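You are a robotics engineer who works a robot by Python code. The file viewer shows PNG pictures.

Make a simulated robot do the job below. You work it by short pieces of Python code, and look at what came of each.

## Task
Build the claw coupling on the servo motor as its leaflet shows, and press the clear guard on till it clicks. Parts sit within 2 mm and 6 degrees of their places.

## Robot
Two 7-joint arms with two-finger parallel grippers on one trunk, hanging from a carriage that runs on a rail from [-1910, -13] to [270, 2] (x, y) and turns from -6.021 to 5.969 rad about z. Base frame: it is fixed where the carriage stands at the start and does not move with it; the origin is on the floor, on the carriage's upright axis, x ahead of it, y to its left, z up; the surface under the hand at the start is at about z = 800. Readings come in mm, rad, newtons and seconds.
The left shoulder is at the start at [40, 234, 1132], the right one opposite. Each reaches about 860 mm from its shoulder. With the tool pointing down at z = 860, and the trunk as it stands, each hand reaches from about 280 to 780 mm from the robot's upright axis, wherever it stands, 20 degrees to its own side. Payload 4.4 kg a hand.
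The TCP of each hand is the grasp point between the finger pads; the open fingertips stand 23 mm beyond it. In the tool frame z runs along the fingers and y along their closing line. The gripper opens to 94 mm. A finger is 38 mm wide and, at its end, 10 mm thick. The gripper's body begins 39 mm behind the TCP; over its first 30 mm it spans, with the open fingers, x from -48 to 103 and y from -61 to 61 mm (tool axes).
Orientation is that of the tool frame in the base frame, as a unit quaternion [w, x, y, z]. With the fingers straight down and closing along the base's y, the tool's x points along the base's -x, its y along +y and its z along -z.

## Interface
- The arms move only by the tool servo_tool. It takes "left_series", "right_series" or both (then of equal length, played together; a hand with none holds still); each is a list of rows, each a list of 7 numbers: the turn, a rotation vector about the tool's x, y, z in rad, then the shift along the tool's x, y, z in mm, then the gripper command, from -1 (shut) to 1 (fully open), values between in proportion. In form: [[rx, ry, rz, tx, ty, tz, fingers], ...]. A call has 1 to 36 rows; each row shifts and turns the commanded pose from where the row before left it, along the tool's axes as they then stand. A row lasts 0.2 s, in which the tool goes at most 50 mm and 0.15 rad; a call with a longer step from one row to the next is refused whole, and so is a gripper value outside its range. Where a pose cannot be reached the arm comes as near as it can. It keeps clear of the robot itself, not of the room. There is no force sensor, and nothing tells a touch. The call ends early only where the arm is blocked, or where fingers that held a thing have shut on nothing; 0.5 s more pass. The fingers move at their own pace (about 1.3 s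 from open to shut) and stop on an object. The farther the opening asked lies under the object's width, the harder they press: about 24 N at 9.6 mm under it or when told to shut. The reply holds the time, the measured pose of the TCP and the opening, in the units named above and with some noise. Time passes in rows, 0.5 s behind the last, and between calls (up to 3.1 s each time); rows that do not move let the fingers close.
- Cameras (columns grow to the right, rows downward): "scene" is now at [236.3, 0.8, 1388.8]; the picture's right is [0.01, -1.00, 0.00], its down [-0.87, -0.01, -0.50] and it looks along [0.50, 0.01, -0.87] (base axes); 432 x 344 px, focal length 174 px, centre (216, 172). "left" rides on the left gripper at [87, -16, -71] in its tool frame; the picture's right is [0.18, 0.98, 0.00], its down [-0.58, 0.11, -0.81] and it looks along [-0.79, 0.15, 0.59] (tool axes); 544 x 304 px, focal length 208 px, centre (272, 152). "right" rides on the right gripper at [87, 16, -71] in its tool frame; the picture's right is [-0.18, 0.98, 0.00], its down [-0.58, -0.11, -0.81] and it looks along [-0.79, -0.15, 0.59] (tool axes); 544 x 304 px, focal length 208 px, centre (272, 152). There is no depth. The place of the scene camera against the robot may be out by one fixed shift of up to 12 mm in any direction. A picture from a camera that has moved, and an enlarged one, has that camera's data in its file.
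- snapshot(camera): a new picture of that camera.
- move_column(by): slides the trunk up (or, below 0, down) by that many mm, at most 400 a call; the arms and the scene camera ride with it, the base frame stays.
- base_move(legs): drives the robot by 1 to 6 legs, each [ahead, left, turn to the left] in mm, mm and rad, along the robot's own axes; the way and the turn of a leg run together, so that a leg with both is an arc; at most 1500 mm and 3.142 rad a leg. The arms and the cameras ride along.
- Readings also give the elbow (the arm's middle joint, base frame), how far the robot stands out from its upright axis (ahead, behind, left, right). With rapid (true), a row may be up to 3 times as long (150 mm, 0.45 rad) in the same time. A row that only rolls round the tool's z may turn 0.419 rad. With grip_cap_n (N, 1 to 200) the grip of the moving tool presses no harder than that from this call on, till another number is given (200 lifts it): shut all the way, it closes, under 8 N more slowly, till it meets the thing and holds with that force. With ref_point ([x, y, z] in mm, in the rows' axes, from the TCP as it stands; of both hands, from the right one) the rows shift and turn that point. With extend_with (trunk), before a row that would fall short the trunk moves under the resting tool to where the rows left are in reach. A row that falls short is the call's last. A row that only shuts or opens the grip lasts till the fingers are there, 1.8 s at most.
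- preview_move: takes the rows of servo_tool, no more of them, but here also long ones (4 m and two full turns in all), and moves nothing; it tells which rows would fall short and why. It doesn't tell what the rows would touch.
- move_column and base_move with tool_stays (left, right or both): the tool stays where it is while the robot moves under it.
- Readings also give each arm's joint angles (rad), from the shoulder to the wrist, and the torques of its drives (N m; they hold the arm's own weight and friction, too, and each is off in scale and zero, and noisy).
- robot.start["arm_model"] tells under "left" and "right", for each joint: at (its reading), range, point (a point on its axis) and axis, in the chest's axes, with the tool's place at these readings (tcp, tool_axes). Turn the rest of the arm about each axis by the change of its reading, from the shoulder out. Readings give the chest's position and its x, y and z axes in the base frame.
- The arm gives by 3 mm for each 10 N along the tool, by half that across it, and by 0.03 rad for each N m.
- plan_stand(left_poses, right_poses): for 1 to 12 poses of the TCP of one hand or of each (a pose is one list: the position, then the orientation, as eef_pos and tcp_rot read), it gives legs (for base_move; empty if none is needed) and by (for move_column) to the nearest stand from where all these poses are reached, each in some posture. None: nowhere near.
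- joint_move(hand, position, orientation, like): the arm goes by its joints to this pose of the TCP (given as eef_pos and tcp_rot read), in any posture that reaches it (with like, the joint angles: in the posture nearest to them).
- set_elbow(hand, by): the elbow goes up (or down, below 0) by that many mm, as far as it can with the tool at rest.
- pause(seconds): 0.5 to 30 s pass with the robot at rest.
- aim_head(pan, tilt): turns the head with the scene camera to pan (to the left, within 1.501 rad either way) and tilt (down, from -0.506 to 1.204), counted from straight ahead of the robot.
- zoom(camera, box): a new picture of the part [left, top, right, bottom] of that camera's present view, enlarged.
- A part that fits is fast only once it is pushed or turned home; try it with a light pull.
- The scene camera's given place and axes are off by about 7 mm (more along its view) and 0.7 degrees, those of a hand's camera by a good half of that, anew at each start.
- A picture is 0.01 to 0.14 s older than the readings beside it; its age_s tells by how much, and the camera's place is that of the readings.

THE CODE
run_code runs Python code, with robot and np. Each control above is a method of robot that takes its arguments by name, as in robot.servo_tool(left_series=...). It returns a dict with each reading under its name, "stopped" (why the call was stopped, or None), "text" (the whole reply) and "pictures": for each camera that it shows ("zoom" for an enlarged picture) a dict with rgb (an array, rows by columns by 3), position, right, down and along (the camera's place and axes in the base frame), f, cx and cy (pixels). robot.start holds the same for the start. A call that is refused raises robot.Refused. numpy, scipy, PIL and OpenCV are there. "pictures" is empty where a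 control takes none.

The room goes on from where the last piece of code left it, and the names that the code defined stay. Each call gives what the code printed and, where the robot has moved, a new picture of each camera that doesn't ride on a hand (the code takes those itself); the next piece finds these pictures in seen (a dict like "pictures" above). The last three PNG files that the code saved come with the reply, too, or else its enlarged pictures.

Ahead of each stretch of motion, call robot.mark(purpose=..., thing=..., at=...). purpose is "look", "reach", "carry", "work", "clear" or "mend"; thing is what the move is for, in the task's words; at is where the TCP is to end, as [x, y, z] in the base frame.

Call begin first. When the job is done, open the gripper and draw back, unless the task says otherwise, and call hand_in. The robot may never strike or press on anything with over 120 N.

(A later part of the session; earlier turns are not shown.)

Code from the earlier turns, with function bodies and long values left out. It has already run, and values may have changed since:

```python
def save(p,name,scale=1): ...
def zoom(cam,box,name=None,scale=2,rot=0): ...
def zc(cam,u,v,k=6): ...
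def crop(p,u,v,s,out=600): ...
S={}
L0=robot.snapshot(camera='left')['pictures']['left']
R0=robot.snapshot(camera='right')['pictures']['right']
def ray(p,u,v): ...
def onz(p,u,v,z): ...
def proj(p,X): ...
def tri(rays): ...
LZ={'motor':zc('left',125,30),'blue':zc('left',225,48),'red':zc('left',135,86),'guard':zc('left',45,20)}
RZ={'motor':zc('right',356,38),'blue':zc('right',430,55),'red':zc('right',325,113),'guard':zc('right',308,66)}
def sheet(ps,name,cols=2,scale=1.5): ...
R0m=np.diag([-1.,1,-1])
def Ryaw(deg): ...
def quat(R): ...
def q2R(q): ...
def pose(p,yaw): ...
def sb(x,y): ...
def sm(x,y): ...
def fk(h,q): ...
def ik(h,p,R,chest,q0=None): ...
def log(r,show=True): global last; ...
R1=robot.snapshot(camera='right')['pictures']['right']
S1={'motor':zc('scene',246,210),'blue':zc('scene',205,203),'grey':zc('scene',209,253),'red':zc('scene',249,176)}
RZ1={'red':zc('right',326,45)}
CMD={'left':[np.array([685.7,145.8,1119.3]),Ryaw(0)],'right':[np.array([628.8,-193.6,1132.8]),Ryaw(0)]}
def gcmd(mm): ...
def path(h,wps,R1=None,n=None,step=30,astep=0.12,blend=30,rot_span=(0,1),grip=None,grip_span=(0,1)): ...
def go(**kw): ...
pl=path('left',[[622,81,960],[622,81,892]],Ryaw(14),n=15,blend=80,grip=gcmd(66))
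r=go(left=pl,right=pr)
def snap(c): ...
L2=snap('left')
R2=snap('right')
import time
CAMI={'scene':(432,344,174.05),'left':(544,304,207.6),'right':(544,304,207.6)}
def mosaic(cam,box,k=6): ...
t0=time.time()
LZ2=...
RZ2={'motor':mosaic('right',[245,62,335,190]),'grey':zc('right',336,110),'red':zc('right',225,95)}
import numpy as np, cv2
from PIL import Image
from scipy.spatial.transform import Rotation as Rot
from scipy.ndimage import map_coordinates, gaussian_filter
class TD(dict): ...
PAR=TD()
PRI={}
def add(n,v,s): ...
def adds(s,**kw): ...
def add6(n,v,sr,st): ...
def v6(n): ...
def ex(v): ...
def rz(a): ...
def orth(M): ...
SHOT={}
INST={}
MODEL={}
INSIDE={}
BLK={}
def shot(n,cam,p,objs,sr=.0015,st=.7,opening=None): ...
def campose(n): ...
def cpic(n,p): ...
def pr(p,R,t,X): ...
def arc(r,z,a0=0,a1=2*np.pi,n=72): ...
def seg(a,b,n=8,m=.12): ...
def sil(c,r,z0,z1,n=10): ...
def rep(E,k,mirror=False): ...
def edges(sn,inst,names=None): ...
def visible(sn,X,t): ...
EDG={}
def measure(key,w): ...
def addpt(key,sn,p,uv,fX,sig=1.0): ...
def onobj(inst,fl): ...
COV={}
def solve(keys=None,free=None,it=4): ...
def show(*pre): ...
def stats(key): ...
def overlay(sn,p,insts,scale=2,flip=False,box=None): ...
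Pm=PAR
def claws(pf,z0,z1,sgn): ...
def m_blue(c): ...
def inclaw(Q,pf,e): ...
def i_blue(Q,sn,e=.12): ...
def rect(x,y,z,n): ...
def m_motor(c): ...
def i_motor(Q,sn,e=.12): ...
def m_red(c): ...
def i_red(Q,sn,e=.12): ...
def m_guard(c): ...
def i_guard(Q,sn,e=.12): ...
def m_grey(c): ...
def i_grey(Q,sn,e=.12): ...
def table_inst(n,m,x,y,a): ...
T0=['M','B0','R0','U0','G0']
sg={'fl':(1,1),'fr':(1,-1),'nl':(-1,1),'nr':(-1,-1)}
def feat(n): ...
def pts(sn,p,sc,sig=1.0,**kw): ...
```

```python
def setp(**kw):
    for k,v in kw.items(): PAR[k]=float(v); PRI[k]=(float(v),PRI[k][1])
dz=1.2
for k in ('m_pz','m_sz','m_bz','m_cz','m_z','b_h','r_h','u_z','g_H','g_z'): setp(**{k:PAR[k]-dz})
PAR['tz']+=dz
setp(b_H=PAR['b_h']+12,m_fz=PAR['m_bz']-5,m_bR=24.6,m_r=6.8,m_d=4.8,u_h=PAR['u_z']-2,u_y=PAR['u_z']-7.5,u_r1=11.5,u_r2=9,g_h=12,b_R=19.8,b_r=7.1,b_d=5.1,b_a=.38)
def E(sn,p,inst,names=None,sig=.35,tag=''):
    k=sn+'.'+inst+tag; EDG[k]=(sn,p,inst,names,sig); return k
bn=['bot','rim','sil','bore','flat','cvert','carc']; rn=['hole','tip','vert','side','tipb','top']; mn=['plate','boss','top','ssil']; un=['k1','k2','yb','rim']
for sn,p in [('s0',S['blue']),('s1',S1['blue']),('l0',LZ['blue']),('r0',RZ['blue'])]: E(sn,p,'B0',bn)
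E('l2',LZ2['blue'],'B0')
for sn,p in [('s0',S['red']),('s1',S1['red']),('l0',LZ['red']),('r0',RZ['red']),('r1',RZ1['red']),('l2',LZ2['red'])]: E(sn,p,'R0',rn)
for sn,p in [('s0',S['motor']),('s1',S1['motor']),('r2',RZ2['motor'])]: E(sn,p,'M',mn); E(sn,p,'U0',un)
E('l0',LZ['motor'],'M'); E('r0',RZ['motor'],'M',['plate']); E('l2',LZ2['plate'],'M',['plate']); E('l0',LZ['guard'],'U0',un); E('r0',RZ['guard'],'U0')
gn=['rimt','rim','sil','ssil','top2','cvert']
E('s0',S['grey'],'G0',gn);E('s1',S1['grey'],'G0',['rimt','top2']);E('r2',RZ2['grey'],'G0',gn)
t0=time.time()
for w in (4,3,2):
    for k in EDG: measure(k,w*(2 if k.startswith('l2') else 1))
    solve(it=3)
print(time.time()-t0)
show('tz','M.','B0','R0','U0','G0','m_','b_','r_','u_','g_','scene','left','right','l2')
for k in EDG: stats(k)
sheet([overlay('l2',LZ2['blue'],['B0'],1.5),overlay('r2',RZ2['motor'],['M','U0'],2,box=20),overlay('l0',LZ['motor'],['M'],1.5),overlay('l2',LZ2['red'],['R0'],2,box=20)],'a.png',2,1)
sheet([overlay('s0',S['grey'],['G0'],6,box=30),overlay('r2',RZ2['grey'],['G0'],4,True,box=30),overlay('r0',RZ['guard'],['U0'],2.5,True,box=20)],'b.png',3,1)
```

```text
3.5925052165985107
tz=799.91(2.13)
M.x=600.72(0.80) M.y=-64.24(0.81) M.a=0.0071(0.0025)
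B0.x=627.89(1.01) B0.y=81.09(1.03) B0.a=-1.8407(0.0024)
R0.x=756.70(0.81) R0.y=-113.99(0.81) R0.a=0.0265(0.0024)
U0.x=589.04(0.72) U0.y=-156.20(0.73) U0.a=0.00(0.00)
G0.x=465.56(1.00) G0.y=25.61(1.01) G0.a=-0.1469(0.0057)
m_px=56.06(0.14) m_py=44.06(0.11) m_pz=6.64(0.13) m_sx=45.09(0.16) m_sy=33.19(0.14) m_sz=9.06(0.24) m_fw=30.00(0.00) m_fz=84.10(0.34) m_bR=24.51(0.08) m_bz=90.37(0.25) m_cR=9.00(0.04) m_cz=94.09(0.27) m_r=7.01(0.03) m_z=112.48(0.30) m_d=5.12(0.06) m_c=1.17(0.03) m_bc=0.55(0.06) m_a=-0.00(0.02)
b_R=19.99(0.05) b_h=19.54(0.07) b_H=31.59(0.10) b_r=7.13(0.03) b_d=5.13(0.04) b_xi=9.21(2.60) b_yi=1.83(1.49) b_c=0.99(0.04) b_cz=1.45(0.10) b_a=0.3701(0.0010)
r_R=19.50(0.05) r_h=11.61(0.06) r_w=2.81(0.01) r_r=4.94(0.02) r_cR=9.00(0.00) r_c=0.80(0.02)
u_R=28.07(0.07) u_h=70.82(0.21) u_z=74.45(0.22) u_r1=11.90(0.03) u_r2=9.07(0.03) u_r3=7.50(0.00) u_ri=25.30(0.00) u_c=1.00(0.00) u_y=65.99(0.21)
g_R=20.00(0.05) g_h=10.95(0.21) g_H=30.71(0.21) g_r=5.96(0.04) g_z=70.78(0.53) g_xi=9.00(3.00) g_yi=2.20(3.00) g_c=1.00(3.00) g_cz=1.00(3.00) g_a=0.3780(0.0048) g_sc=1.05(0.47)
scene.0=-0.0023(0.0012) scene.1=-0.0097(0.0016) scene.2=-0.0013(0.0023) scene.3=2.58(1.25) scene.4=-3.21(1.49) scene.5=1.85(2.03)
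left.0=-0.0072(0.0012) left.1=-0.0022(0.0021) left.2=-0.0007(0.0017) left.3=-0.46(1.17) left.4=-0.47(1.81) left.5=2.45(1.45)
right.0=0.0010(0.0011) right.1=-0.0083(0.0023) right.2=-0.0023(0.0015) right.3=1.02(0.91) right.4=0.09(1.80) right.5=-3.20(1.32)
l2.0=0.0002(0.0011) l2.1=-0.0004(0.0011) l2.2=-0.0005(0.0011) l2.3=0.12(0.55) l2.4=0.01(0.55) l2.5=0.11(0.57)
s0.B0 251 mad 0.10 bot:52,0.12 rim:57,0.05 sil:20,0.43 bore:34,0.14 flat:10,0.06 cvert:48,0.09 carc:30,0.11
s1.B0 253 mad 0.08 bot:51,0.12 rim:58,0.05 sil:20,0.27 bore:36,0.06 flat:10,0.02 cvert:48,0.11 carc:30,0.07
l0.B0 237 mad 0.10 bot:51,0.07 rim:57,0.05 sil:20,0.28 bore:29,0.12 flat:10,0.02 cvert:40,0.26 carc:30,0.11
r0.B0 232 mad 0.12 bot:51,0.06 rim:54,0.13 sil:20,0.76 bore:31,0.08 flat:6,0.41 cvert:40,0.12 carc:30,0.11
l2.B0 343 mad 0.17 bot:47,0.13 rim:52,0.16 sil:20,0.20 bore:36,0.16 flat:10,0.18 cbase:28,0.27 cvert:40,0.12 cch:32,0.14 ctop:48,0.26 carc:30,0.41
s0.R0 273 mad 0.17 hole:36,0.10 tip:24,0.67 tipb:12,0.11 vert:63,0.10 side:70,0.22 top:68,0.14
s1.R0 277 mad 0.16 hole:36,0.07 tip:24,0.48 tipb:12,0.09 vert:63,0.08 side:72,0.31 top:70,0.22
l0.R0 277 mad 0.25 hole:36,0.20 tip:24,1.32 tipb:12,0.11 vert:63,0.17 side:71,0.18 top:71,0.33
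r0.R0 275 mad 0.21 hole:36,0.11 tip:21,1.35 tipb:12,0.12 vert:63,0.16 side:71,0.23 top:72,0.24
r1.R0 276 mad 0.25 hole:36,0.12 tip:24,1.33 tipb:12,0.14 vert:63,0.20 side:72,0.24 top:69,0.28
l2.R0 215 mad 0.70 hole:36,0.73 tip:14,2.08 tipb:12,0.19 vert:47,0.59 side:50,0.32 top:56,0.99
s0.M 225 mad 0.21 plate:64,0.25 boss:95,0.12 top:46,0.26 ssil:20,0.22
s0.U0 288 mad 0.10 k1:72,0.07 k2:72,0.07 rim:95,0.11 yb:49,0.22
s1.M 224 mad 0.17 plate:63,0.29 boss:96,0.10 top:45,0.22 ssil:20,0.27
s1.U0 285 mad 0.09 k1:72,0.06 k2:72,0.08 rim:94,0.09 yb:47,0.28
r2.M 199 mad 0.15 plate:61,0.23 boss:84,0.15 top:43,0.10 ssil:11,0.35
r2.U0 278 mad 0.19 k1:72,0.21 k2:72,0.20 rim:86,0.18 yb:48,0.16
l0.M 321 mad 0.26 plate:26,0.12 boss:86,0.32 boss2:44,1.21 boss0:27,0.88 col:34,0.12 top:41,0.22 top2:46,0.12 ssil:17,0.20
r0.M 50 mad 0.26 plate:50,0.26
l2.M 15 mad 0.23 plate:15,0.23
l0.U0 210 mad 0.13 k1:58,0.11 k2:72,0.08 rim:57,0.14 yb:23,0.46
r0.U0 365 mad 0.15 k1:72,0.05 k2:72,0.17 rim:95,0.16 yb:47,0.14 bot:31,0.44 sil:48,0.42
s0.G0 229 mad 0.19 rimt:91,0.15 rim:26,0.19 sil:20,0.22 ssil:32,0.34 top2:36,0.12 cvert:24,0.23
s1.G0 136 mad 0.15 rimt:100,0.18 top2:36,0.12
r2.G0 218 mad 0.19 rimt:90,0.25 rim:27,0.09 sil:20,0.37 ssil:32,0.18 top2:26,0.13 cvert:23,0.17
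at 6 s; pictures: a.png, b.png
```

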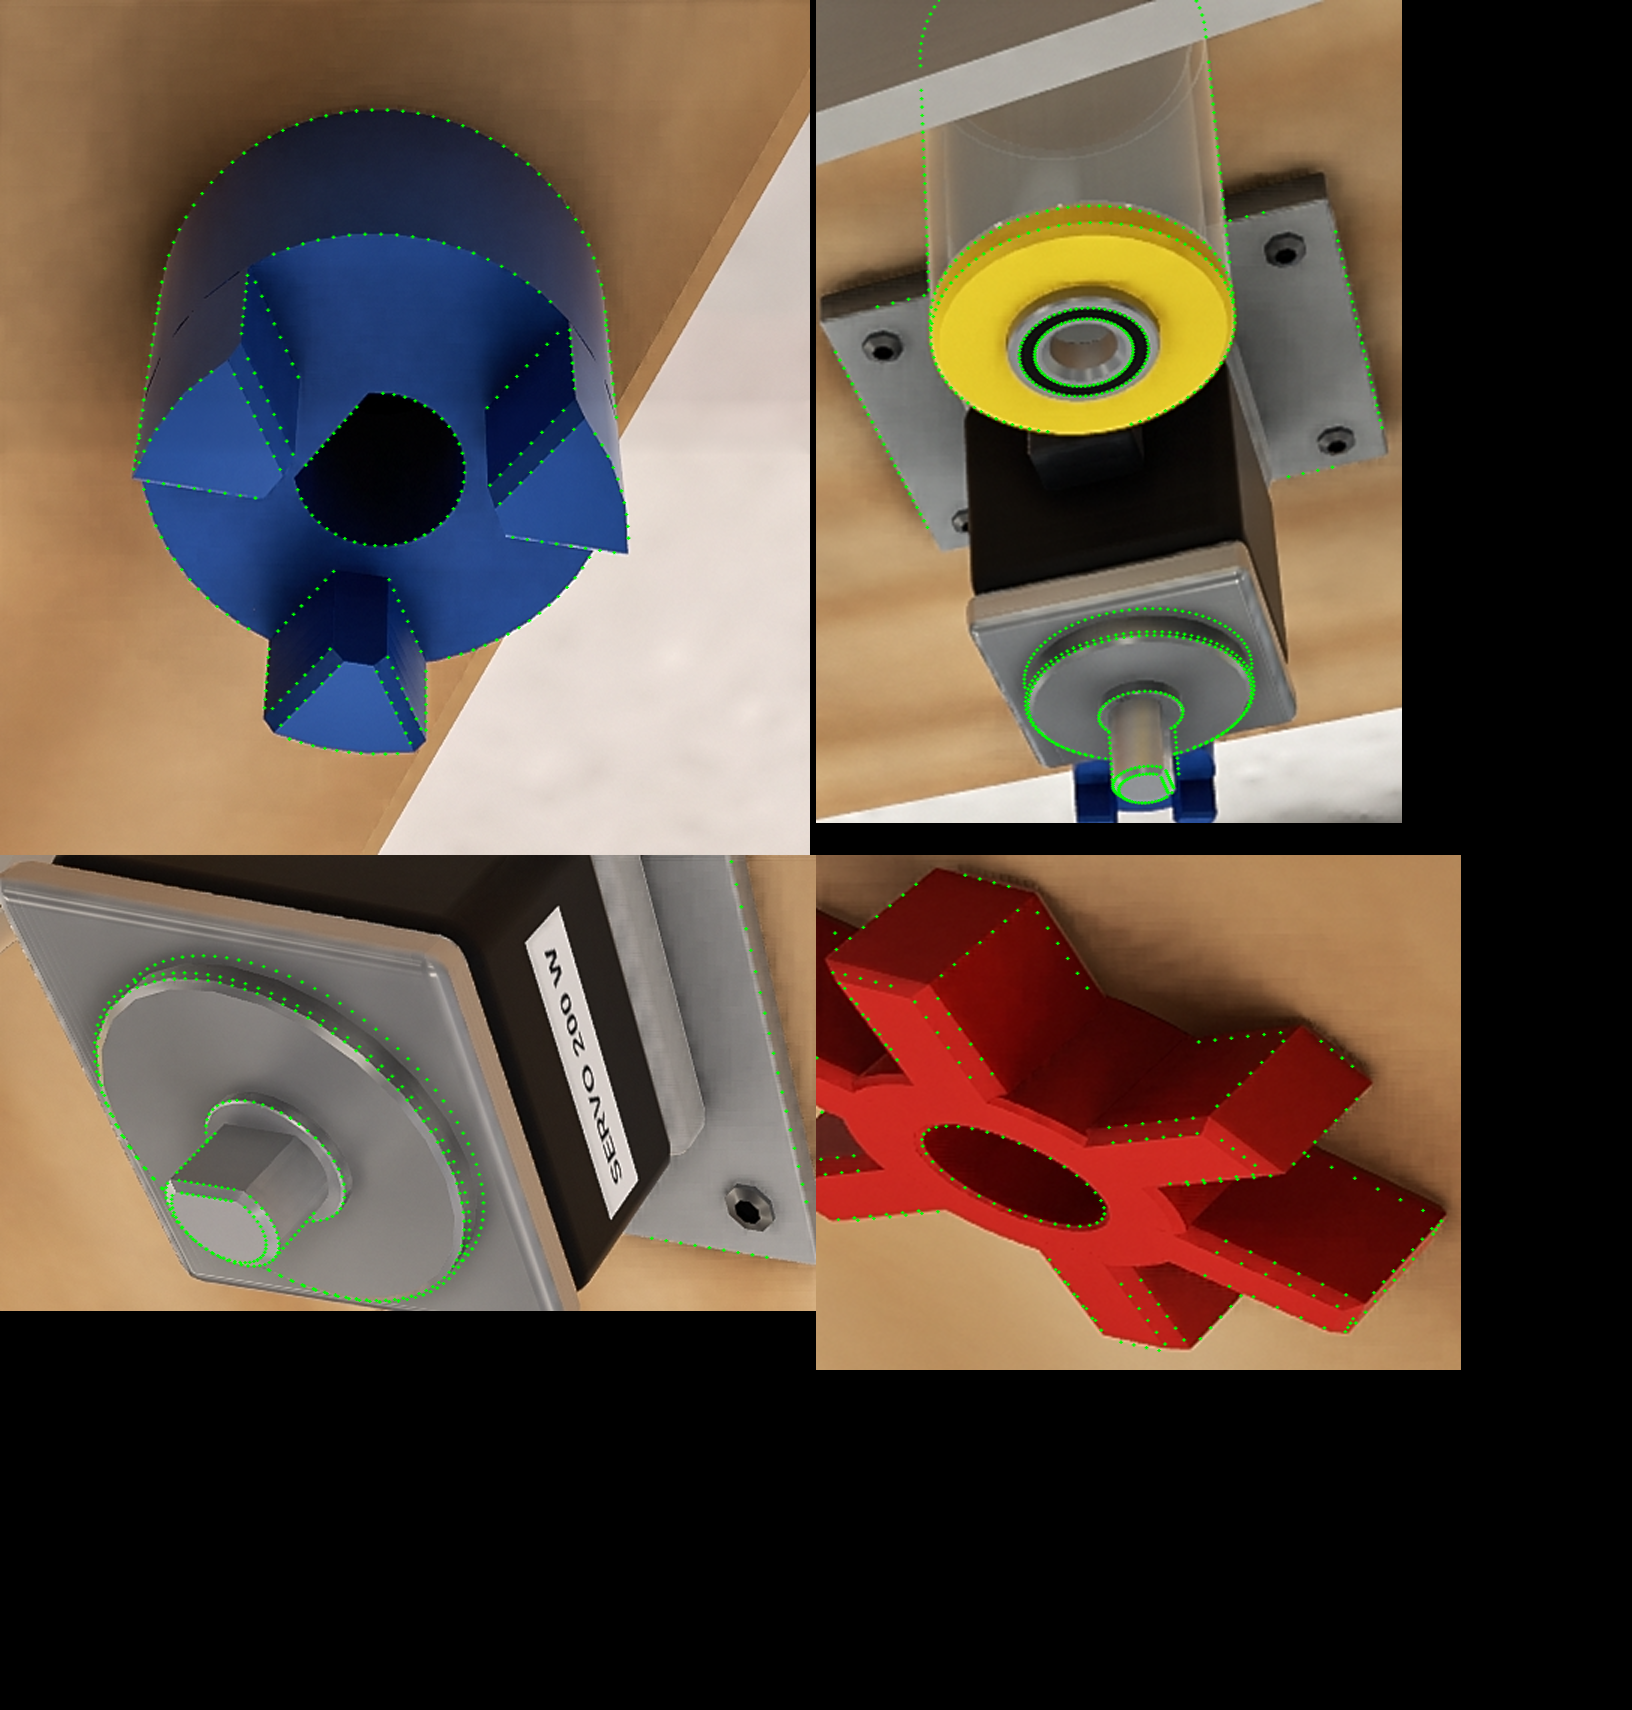

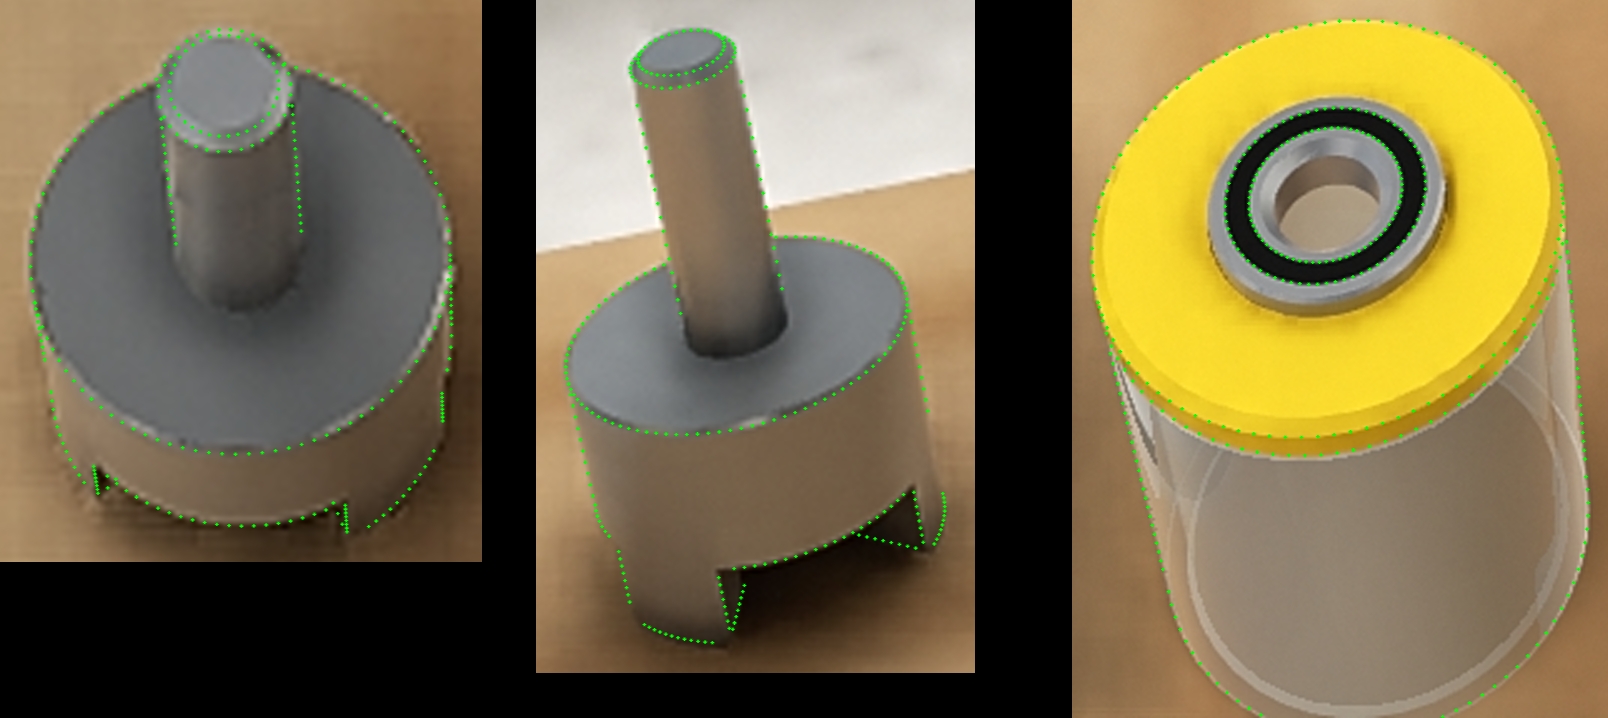

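```python
al=np.array([-0.7927,0.1485,0.591]);al/=np.linalg.norm(al); ri=np.array([al[1],-al[0],0]);ri/=np.linalg.norm(ri); MR=np.c_[ri,np.cross(al,ri),al]; MT=np.array([87,-16.3,-71.])
def toolpose(sn):
    s=SHOT[sn]; sn=s.get('hand',sn); s=SHOT[sn]; a=v6(sn); R=ex(a[:3])@s['R']@MR.T; return R,s['t']+a[3:]-R@MT
def i_hand(Q,sn):
    o=SHOT[SHOT[sn].get('hand',sn)]['opening']/2; x,y,z=abs(Q[:,0]),abs(Q[:,1]),Q[:,2]
    return ((x<20.5)&(y>o-.8)&(y<o+np.where(z>0,12,16))&(z<24.5)&(z>-45))|((x<22)&(y<62)&(z<-37)&(z>-62))|((np.hypot(x,y*.7)<48)&(z<=-62))
INST['H']=('hand',toolpose); INSIDE['hand']=i_hand
SHOT['l0']['opening']=94.1;SHOT['l2']['opening']=65.8
adds(.7,f_x=18.6,f_z=22.8); add('f_y',.5,1); adds(10,h_x=20,h_z=-50,h_y1=45,h_y2=25)
def hp(key,sn,p,uv,fl,sig): addpt('pt.'+sn+'.'+key,sn,p,uv,onobj('H',fl),sig)
def fing(sn,p,sc,sig,nm=None,np_=None,fp=None):
    o=SHOT[sn]['opening']/2
    for k,uv,a,b in (('nm',nm,1,-1),('np',np_,1,1),('fp',fp,-1,1)):
        if uv: hp(k,sn,p,np.array(uv)/sc,lambda a=a,b=b:[a*Pm['f_x'],b*(o+Pm['f_y']),Pm['f_z']],sig)
fing('l2',LZ2['fing'],2,1.2,(448,93),(1210,215),(1066,468)); fing('l0',L0,2,.8,(371,142),(733,200),(674,280))
HB=mosaic('left',[135,195,425,240],3); save(HB,'a.png',2)
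for k,uv,yy,s in (('h1',(296,414),'h_y1',-1),('h2',(433,422),'h_y2',-1),('h3',(721,441),'h_y2',1),('h4',(823,448),'h_y1',1)):
    hp(k,'l2',L2,np.array(uv)/2,lambda yy=yy,s=s:[Pm['h_x'],s*Pm[yy],Pm['h_z']],.6)
solve(it=3); show('tz','M.','B0','f_','h_','left','l2')
R,t=toolpose('l2'); print(t,Rot.from_matrix(R@Ryaw(14).T).as_rotvec()); Ro,to=INST['B0'][1]('l2'); print('hub in tool',R.T@(to-t),to-t)
print({k:np.round(BLK[k]['f'](),1) for k in BLK if k.startswith('pt.l')})
```

```text
tz=800.14(1.12)
M.x=601.08(0.58) M.y=-64.57(0.46) M.a=0.0066(0.0020)
B0.x=628.31(0.70) B0.y=80.60(0.49) B0.a=-1.8412(0.0020)
f_x=18.45(0.22) f_z=22.75(0.67) f_y=1.19(0.35)
h_x=25.68(0.62) h_z=-48.49(0.87) h_y1=39.96(0.55) h_y2=21.98(0.32)
left.0=-0.0072(0.0012) left.1=-0.0026(0.0017) left.2=-0.0005(0.0013) left.3=-1.13(0.24) left.4=-0.22(0.58) left.5=2.90(1.08)
l2.0=0.0003(0.0010) l2.1=-0.0002(0.0011) l2.2=-0.0006(0.0010) l2.3=-0.12(0.46) l2.4=0.00(0.47) l2.5=0.24(0.53)
[621.132  82.902 890.518] [ 0.003 -0.002 -0.001]
hub in tool [-6.163 -4.176 90.387] [  7.176  -2.305 -90.38 ]
{'pt.l0.s_fl': array([ 0.3, -0.2]), 'pt.l0.shaft': array([0.1, 0.7]), 'pt.l0.blue': array([-0.6,  0.3]), 'pt.l0.red': array([0.3, 0.2]), 'pt.l0.guard': array([0.7, 1. ]), 'pt.l2.blue': array([-0.3,  0.6]), 'pt.l2.s_fl': array([-1. ,  2.8]), 'pt.l2.p_fl': array([0.1, 1.5]), 'pt.l2.nm': array([0.2, 0.3]), 'pt.l2.np': array([ 0.4, -0.2]), 'pt.l2.fp': array([0.2, 0. ]), 'pt.l0.nm': array([-0.3, -0.1]), 'pt.l0.np': array([-1.3, -0.6]), 'pt.l0.fp': array([-0. ,  0.5]), 'pt.l2.h1': array([-0. , -0.3]), 'pt.l2.h2': array([-0. ,  0.4]), 'pt.l2.h3': array([0. , 0.1]), 'pt.l2.h4': array([-0. , -0.2])}
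at 6 s; pictures: a.png
```

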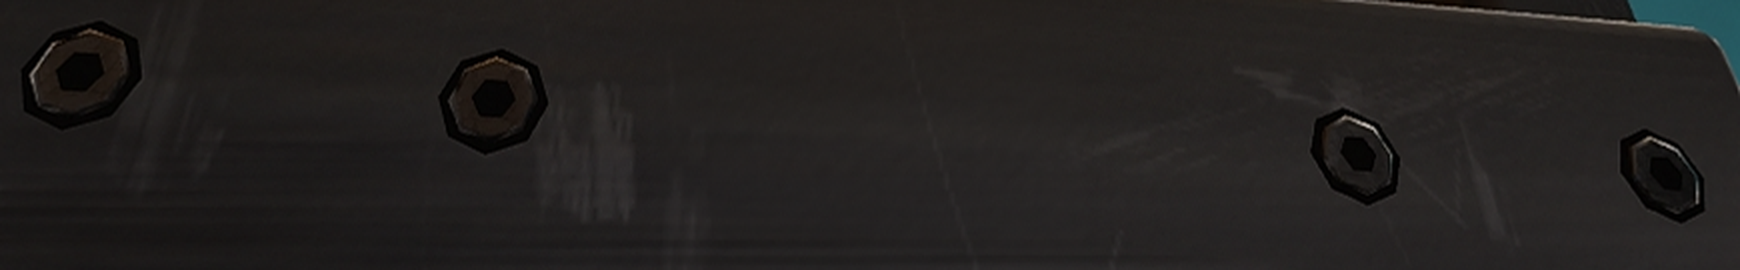

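```python
for k,uv,yy,s in (('h1',(80,71),'h_y1',-1),('h2',(493,98),'h_y2',-1),('h3',(1358,154),'h_y2',1),('h4',(1666,174),'h_y1',1)):
    hp(k,'l2',HB,np.array(uv)/2,lambda yy=yy,s=s:[Pm['h_x'],s*Pm[yy],Pm['h_z']],.7)
del BLK['pt.l2.s_fl'],BLK['pt.l2.p_fl']
def withgrip(pl,g,n=1): return pl[0]+[[0,0,0,0,0,0,g]]*n,pl[1]
tg=CMD['left'][0]+[7.2,-2.3,-62.4]
robot.mark(purpose='reach',thing='blue hub',at=list(map(float,tg)))
r=go(left=withgrip(path('left',[tg+[0,0,30],tg],n=6,blend=15),-1))
L3=snap('left'); LZ3=mosaic('left',[200,50,345,190]); print({a:b for a,b in L3.items() if a!='rgb'})
sheet([L3],'a.png',1,2); save(LZ3,'b.png',1.2)
```

```text
t 8.0 stopped None trunk [-269.0, 501.0] chest [179.9, 1.6, 1131.5]
left cmd [629.2  78.7 829.6] read [631.2, 78.2, 828.7] fk [629.494  79.763 829.116] rot err [ 0.002  0.002 -0.002] fk rot [0.002 0.001 0.002] open 39.4
  q [1.285, 0.515, -1.628, 1.897, 1.271, -1.468, 1.651] tau [13.38, 2.29, 10.82, 0.46, 0.11, -0.31, -0.06] elbow [545.9, 389.7, 1030.8]
{'position': array([549.1,  43.8, 899.3]), 'right': array([-0.415,  0.91 ,  0.001]), 'down': array([0.537, 0.244, 0.807]), 'along': array([ 0.735,  0.335, -0.59 ]), 'f': 207.6, 'cx': 272.0, 'cy': 152.0, 'age_s': 0.039}
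at 8 s; pictures: scene, a.png, b.png
```

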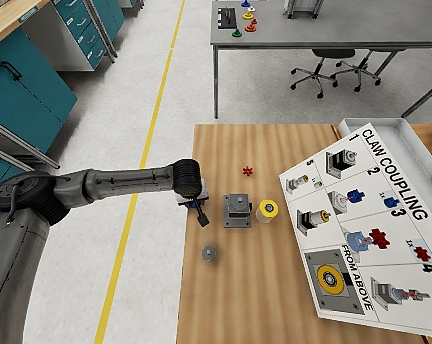

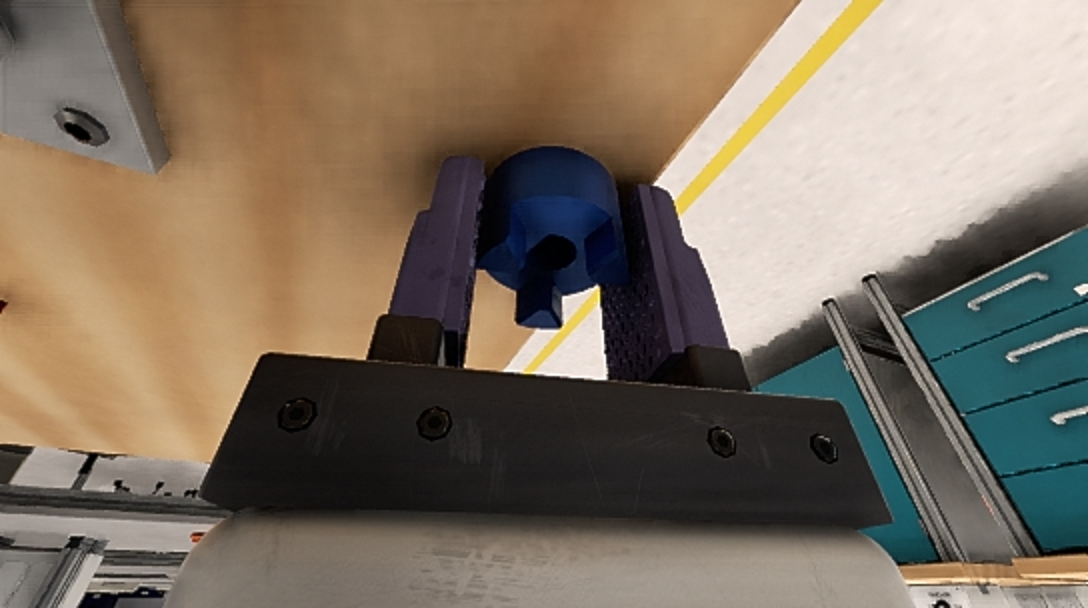

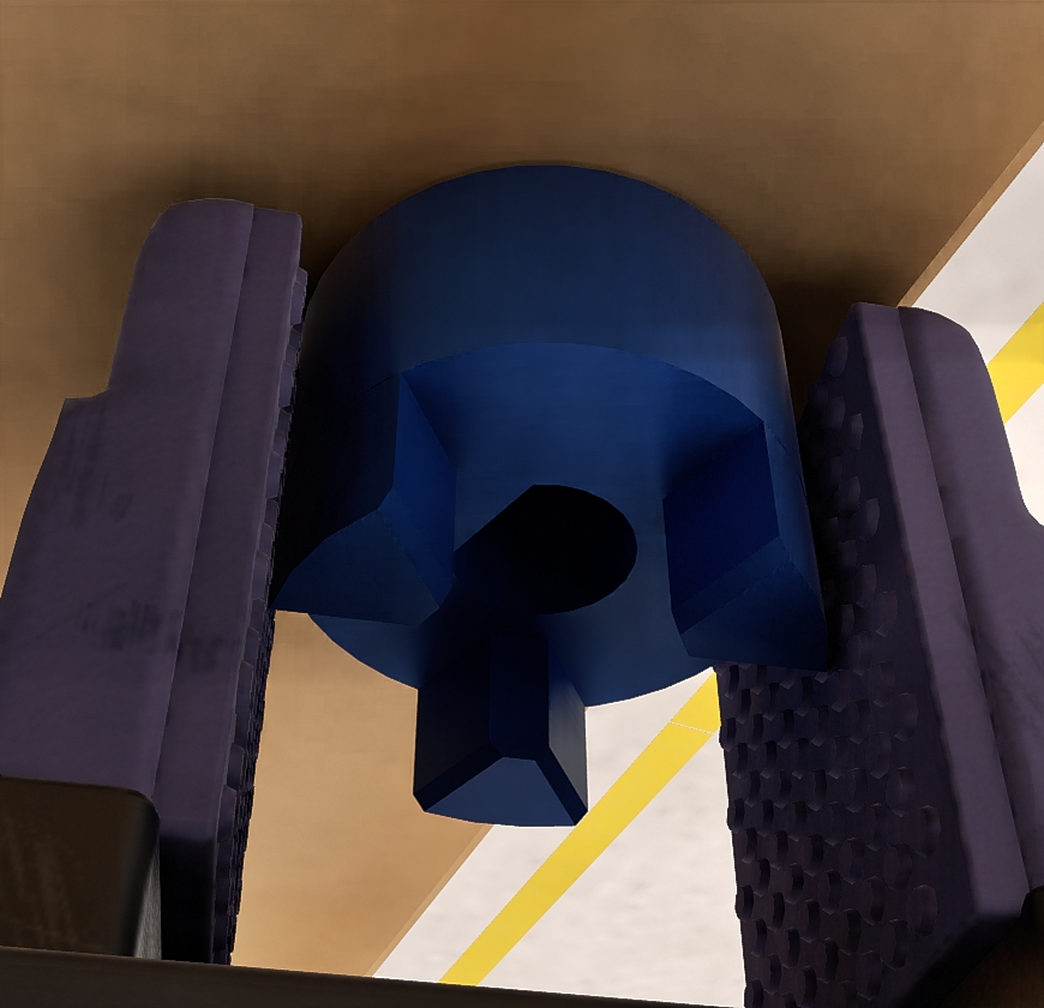

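```python
def hand_inst(n,m,a,d,sr=.02,st=3):
    add6(n,[0,0,0,*d],sr,st)
    def f(sn):
        R,t=toolpose(sn); v=v6(n); H=R@R0m; return H@ex(v[:3])@rz(np.radians(a)),t+H@v[3:]
    INST[n]=(m,f)
def fit(keys,ws,free=None,allk=False):
    for w in ws:
        for k in keys: measure(k,w if EDG[k][0][0]=='l' else max(2,w/2.5))
        solve(None if allk else keys,free,it=2)
    for k in keys: stats(k)
def pre(*p): return lambda x:x.split('.')[0] in p
hand_inst('B1','blue',-119.5,[0,0,-28])
shot('l3','left',L3,['B1','H','M'],opening=39.4)
k=E('l3',LZ3,'B1'); fit([k],(14,8,4,3),pre('B1')); show('B1')
ov=overlay('l3',LZ3,['B1'],1.2); ov.save('b.png')
v=v6('B1'); psi=np.degrees(PAR['M.a']+PAR['m_a']-v[2])-180+119.5; print(psi)
if abs(psi+60)<2 and np.linalg.norm(v[3:]-[0,0,-28])<2.5:
    tg=np.array([PAR['M.x'],PAR['M.y'],PAR['tz']+PAR['m_z']+22])-rz(np.radians(psi))@v[3:]
    robot.mark(purpose='carry',thing='blue hub',at=[float(tg[0]),float(tg[1]),922.])
    c=CMD['left'][0]
    r=go(left=path('left',[[c[0],c[1],985],[tg[0],tg[1],985],tg],Ryaw(psi),n=16,blend=70,rot_span=(.06,.97)))
    L4=snap('left'); R4=snap('right'); sheet([L4,R4],'a.png',1,2); print({a:b for a,b in L4.items() if a!='rgb'});print({a:b for a,b in R4.items() if a!='rgb'})
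```

```text
l3.B1 107 mad 0.64 bot:7,0.70 rim:16,0.62 sil:7,0.64 bore:8,1.25 cbase:13,0.91 cvert:23,0.36 cch:8,0.63 ctop:15,1.41 carc:10,0.39
B1.0=0.0034(0.0029) B1.1=0.0490(0.0047) B1.2=0.0026(0.0018) B1.3=-2.24(0.20) B1.4=0.14(0.09) B1.5=-28.14(0.15)
-60.3014579663718
t 10.8 stopped stopped in row 11 (left hand): the held thing left the tool; the commanded pose is now the measured one trunk [-268.0, 502.0] chest [179.6, 1.9, 1131.7]
left cmd [602.071 -66.586 962.654] read [613.3, 5.0, 985.4] fk [614.216   5.515 986.185] rot err [0.003 0.001 0.356] fk rot [ 0.003 -0.001  0.362] open 0.0
  q [1.552, 0.337, -1.504, 1.911, 1.574, -1.637, 0.883] tau [13.81, 1.72, 11.3, -1.64, 0.03, -0.24, -0.09] elbow [587.0, 331.1, 1126.7]
{'position': array([ 536.9,   48.8, 1055. ]), 'right': array([0.487, 0.873, 0.001]), 'down': array([ 0.519, -0.29 ,  0.804]), 'along': array([ 0.703, -0.391, -0.595]), 'f': 207.6, 'cx': 272.0, 'cy': 152.0, 'age_s': 0.035}
{'position': array([ 518.4, -510.1, 1184.3]), 'right': array([-0.958,  0.284,  0.039]), 'down': array([0.152, 0.387, 0.91 ]), 'along': array([ 0.243,  0.877, -0.414]), 'f': 207.6, 'cx': 272.0, 'cy': 152.0, 'age_s': 0.019}
at 11 s; pictures: scene, b.png, a.png
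```

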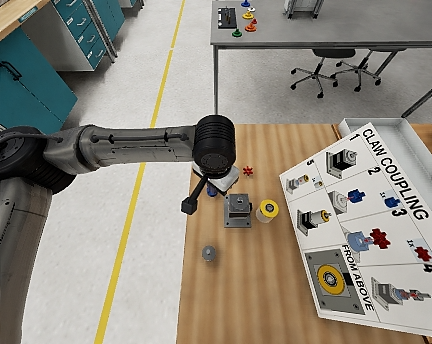

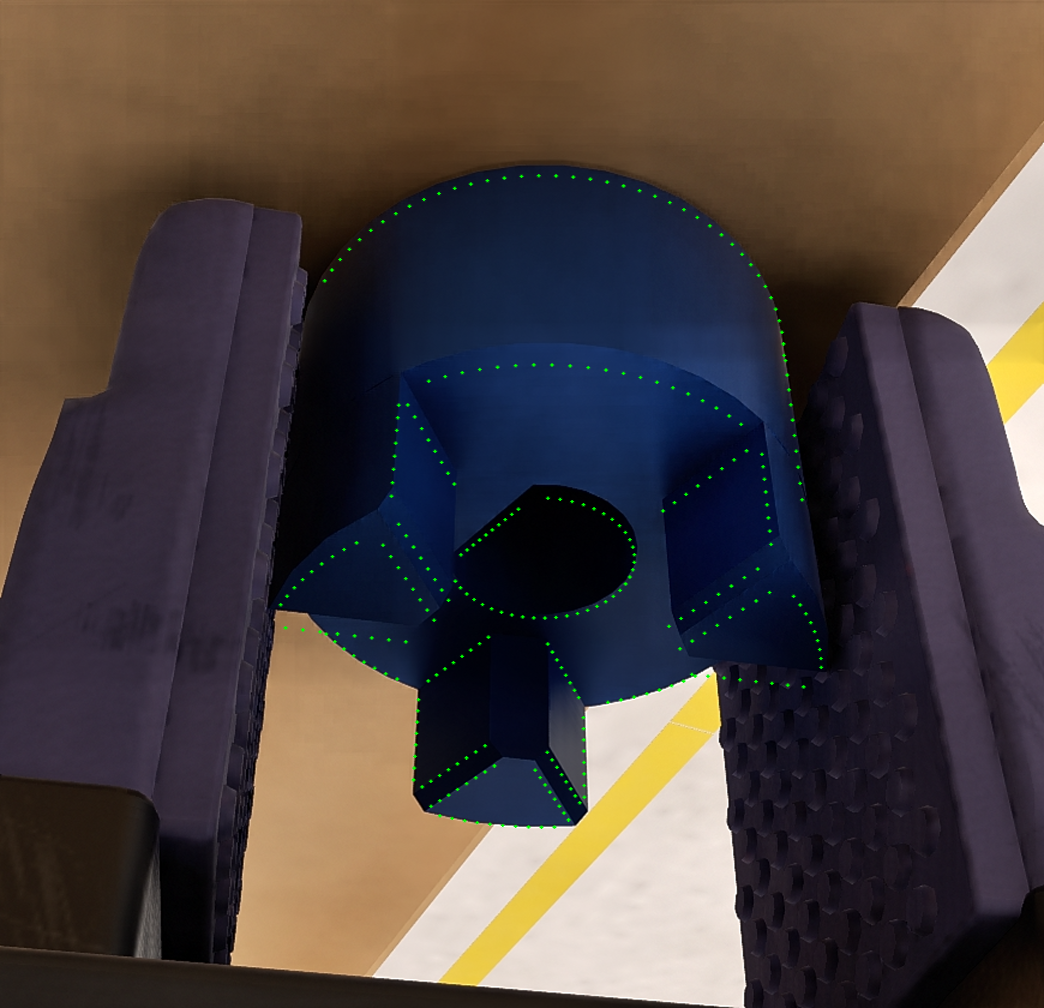

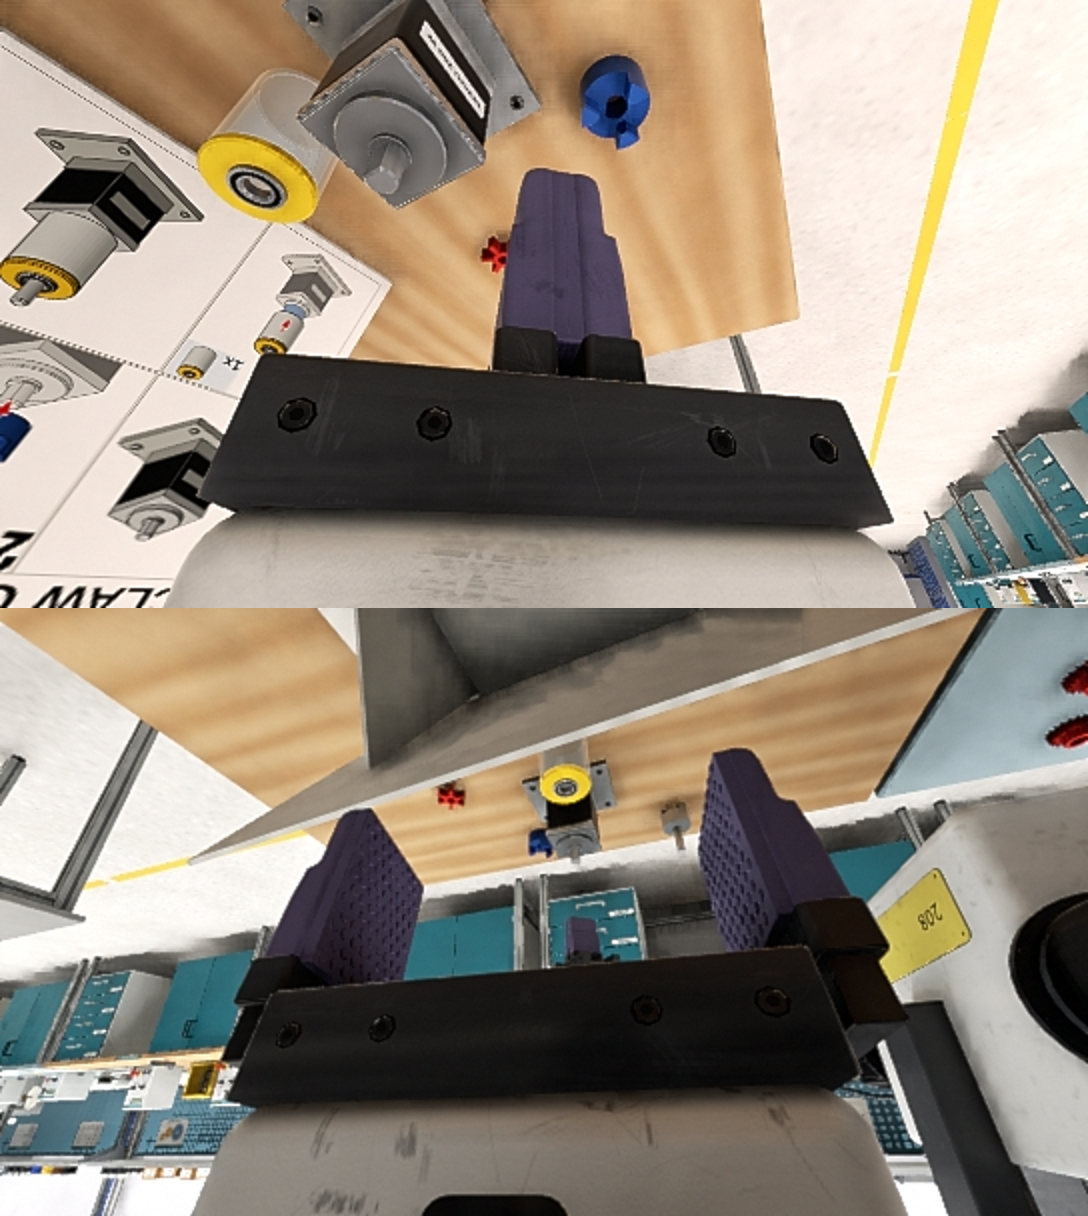

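```python
print(r['text'])
LZ4={'blue':mosaic('left',[263,22,352,80]),'motor':mosaic('left',[95,0,275,115]),'red':zc('left',248,127)}
RZ4={'motor':mosaic('right',[245,62,335,160]),'grey':zc('right',336,110),'red':zc('right',225,95)}
S4={'motor':zc('scene',244,208),'blue':zc('scene',212,195),'grey':zc('scene',209,253),'red':zc('scene',249,176)}
sheet([LZ4['blue'],RZ4['motor'],S4['blue'],S4['motor']],'a.png',2,1.6); save(LZ4['motor'],'b.png',1.4)
hand_inst('B1','blue',-119.5,[-2.7,0,-28]); fit(['l3.B1'],(20,14,8,4,3),pre('B1')); show('B1')
print(onz(L4,616/2,105/2,820))
```

```text
time: 10.8
left_eef_pos: [613.3, 5.0, 985.4]
left_tcp_rot: [-0.001, 0.341, 0.94, 0.001]
left_opening: 0.0
left_joint angles: [1.552, 0.337, -1.504, 1.911, 1.574, -1.637, 0.883]
left_joint torques: [13.81, 1.72, 11.3, -1.64, 0.03, -0.24, -0.09]
left_elbow: [587.0, 331.1, 1126.7]
right_eef_pos: [543.7, -414.6, 1131.9]
right_tcp_rot: [0.078, -0.665, 0.74, 0.07]
right_opening: 93.8
right_joint angles: [1.621, 1.452, -1.127, 2.054, 1.979, -1.85, -0.752]
right_joint torques: [8.37, 2.35, 6.57, 0.75, -0.03, 0.36, -0.21]
right_elbow: [292.3, -602.7, 1146.0]
left joints allow a turn about the tool's z of: [3.84, -2.094]
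trunk travel left (down, up): [-268.0, 502.0]
robot x, y, heading: [179.9, -1.1, -0.0]
stands out: [487.0, 94.0, 388.0, 674.0]
chest position: [179.6, 1.9, 1131.7]
chest axes: [[1.0, -0.0021, 0.0], [0.0021, 1.0, 0.0003], [0.0, -0.0003, 1.0]]
head pan, tilt: [0.01, 1.052]
stopped in row 11 (left hand): the held thing left the tool; the commanded pose is now the measured one
l3.B1 279 mad 0.24 bot:40,0.16 rim:40,0.22 sil:10,0.12 bore:27,0.29 flat:10,0.25 cbase:22,0.15 cvert:32,0.14 cch:26,0.46 ctop:45,0.38 carc:27,0.52
B1.0=-0.0010(0.0012) B1.1=0.0021(0.0012) B1.2=0.0007(0.0011) B1.3=-2.56(0.05) B1.4=-0.09(0.03) B1.5=-27.94(0.05)
[666.062  24.752 820.   ]
at 11 s; pictures: a.png, b.png
```

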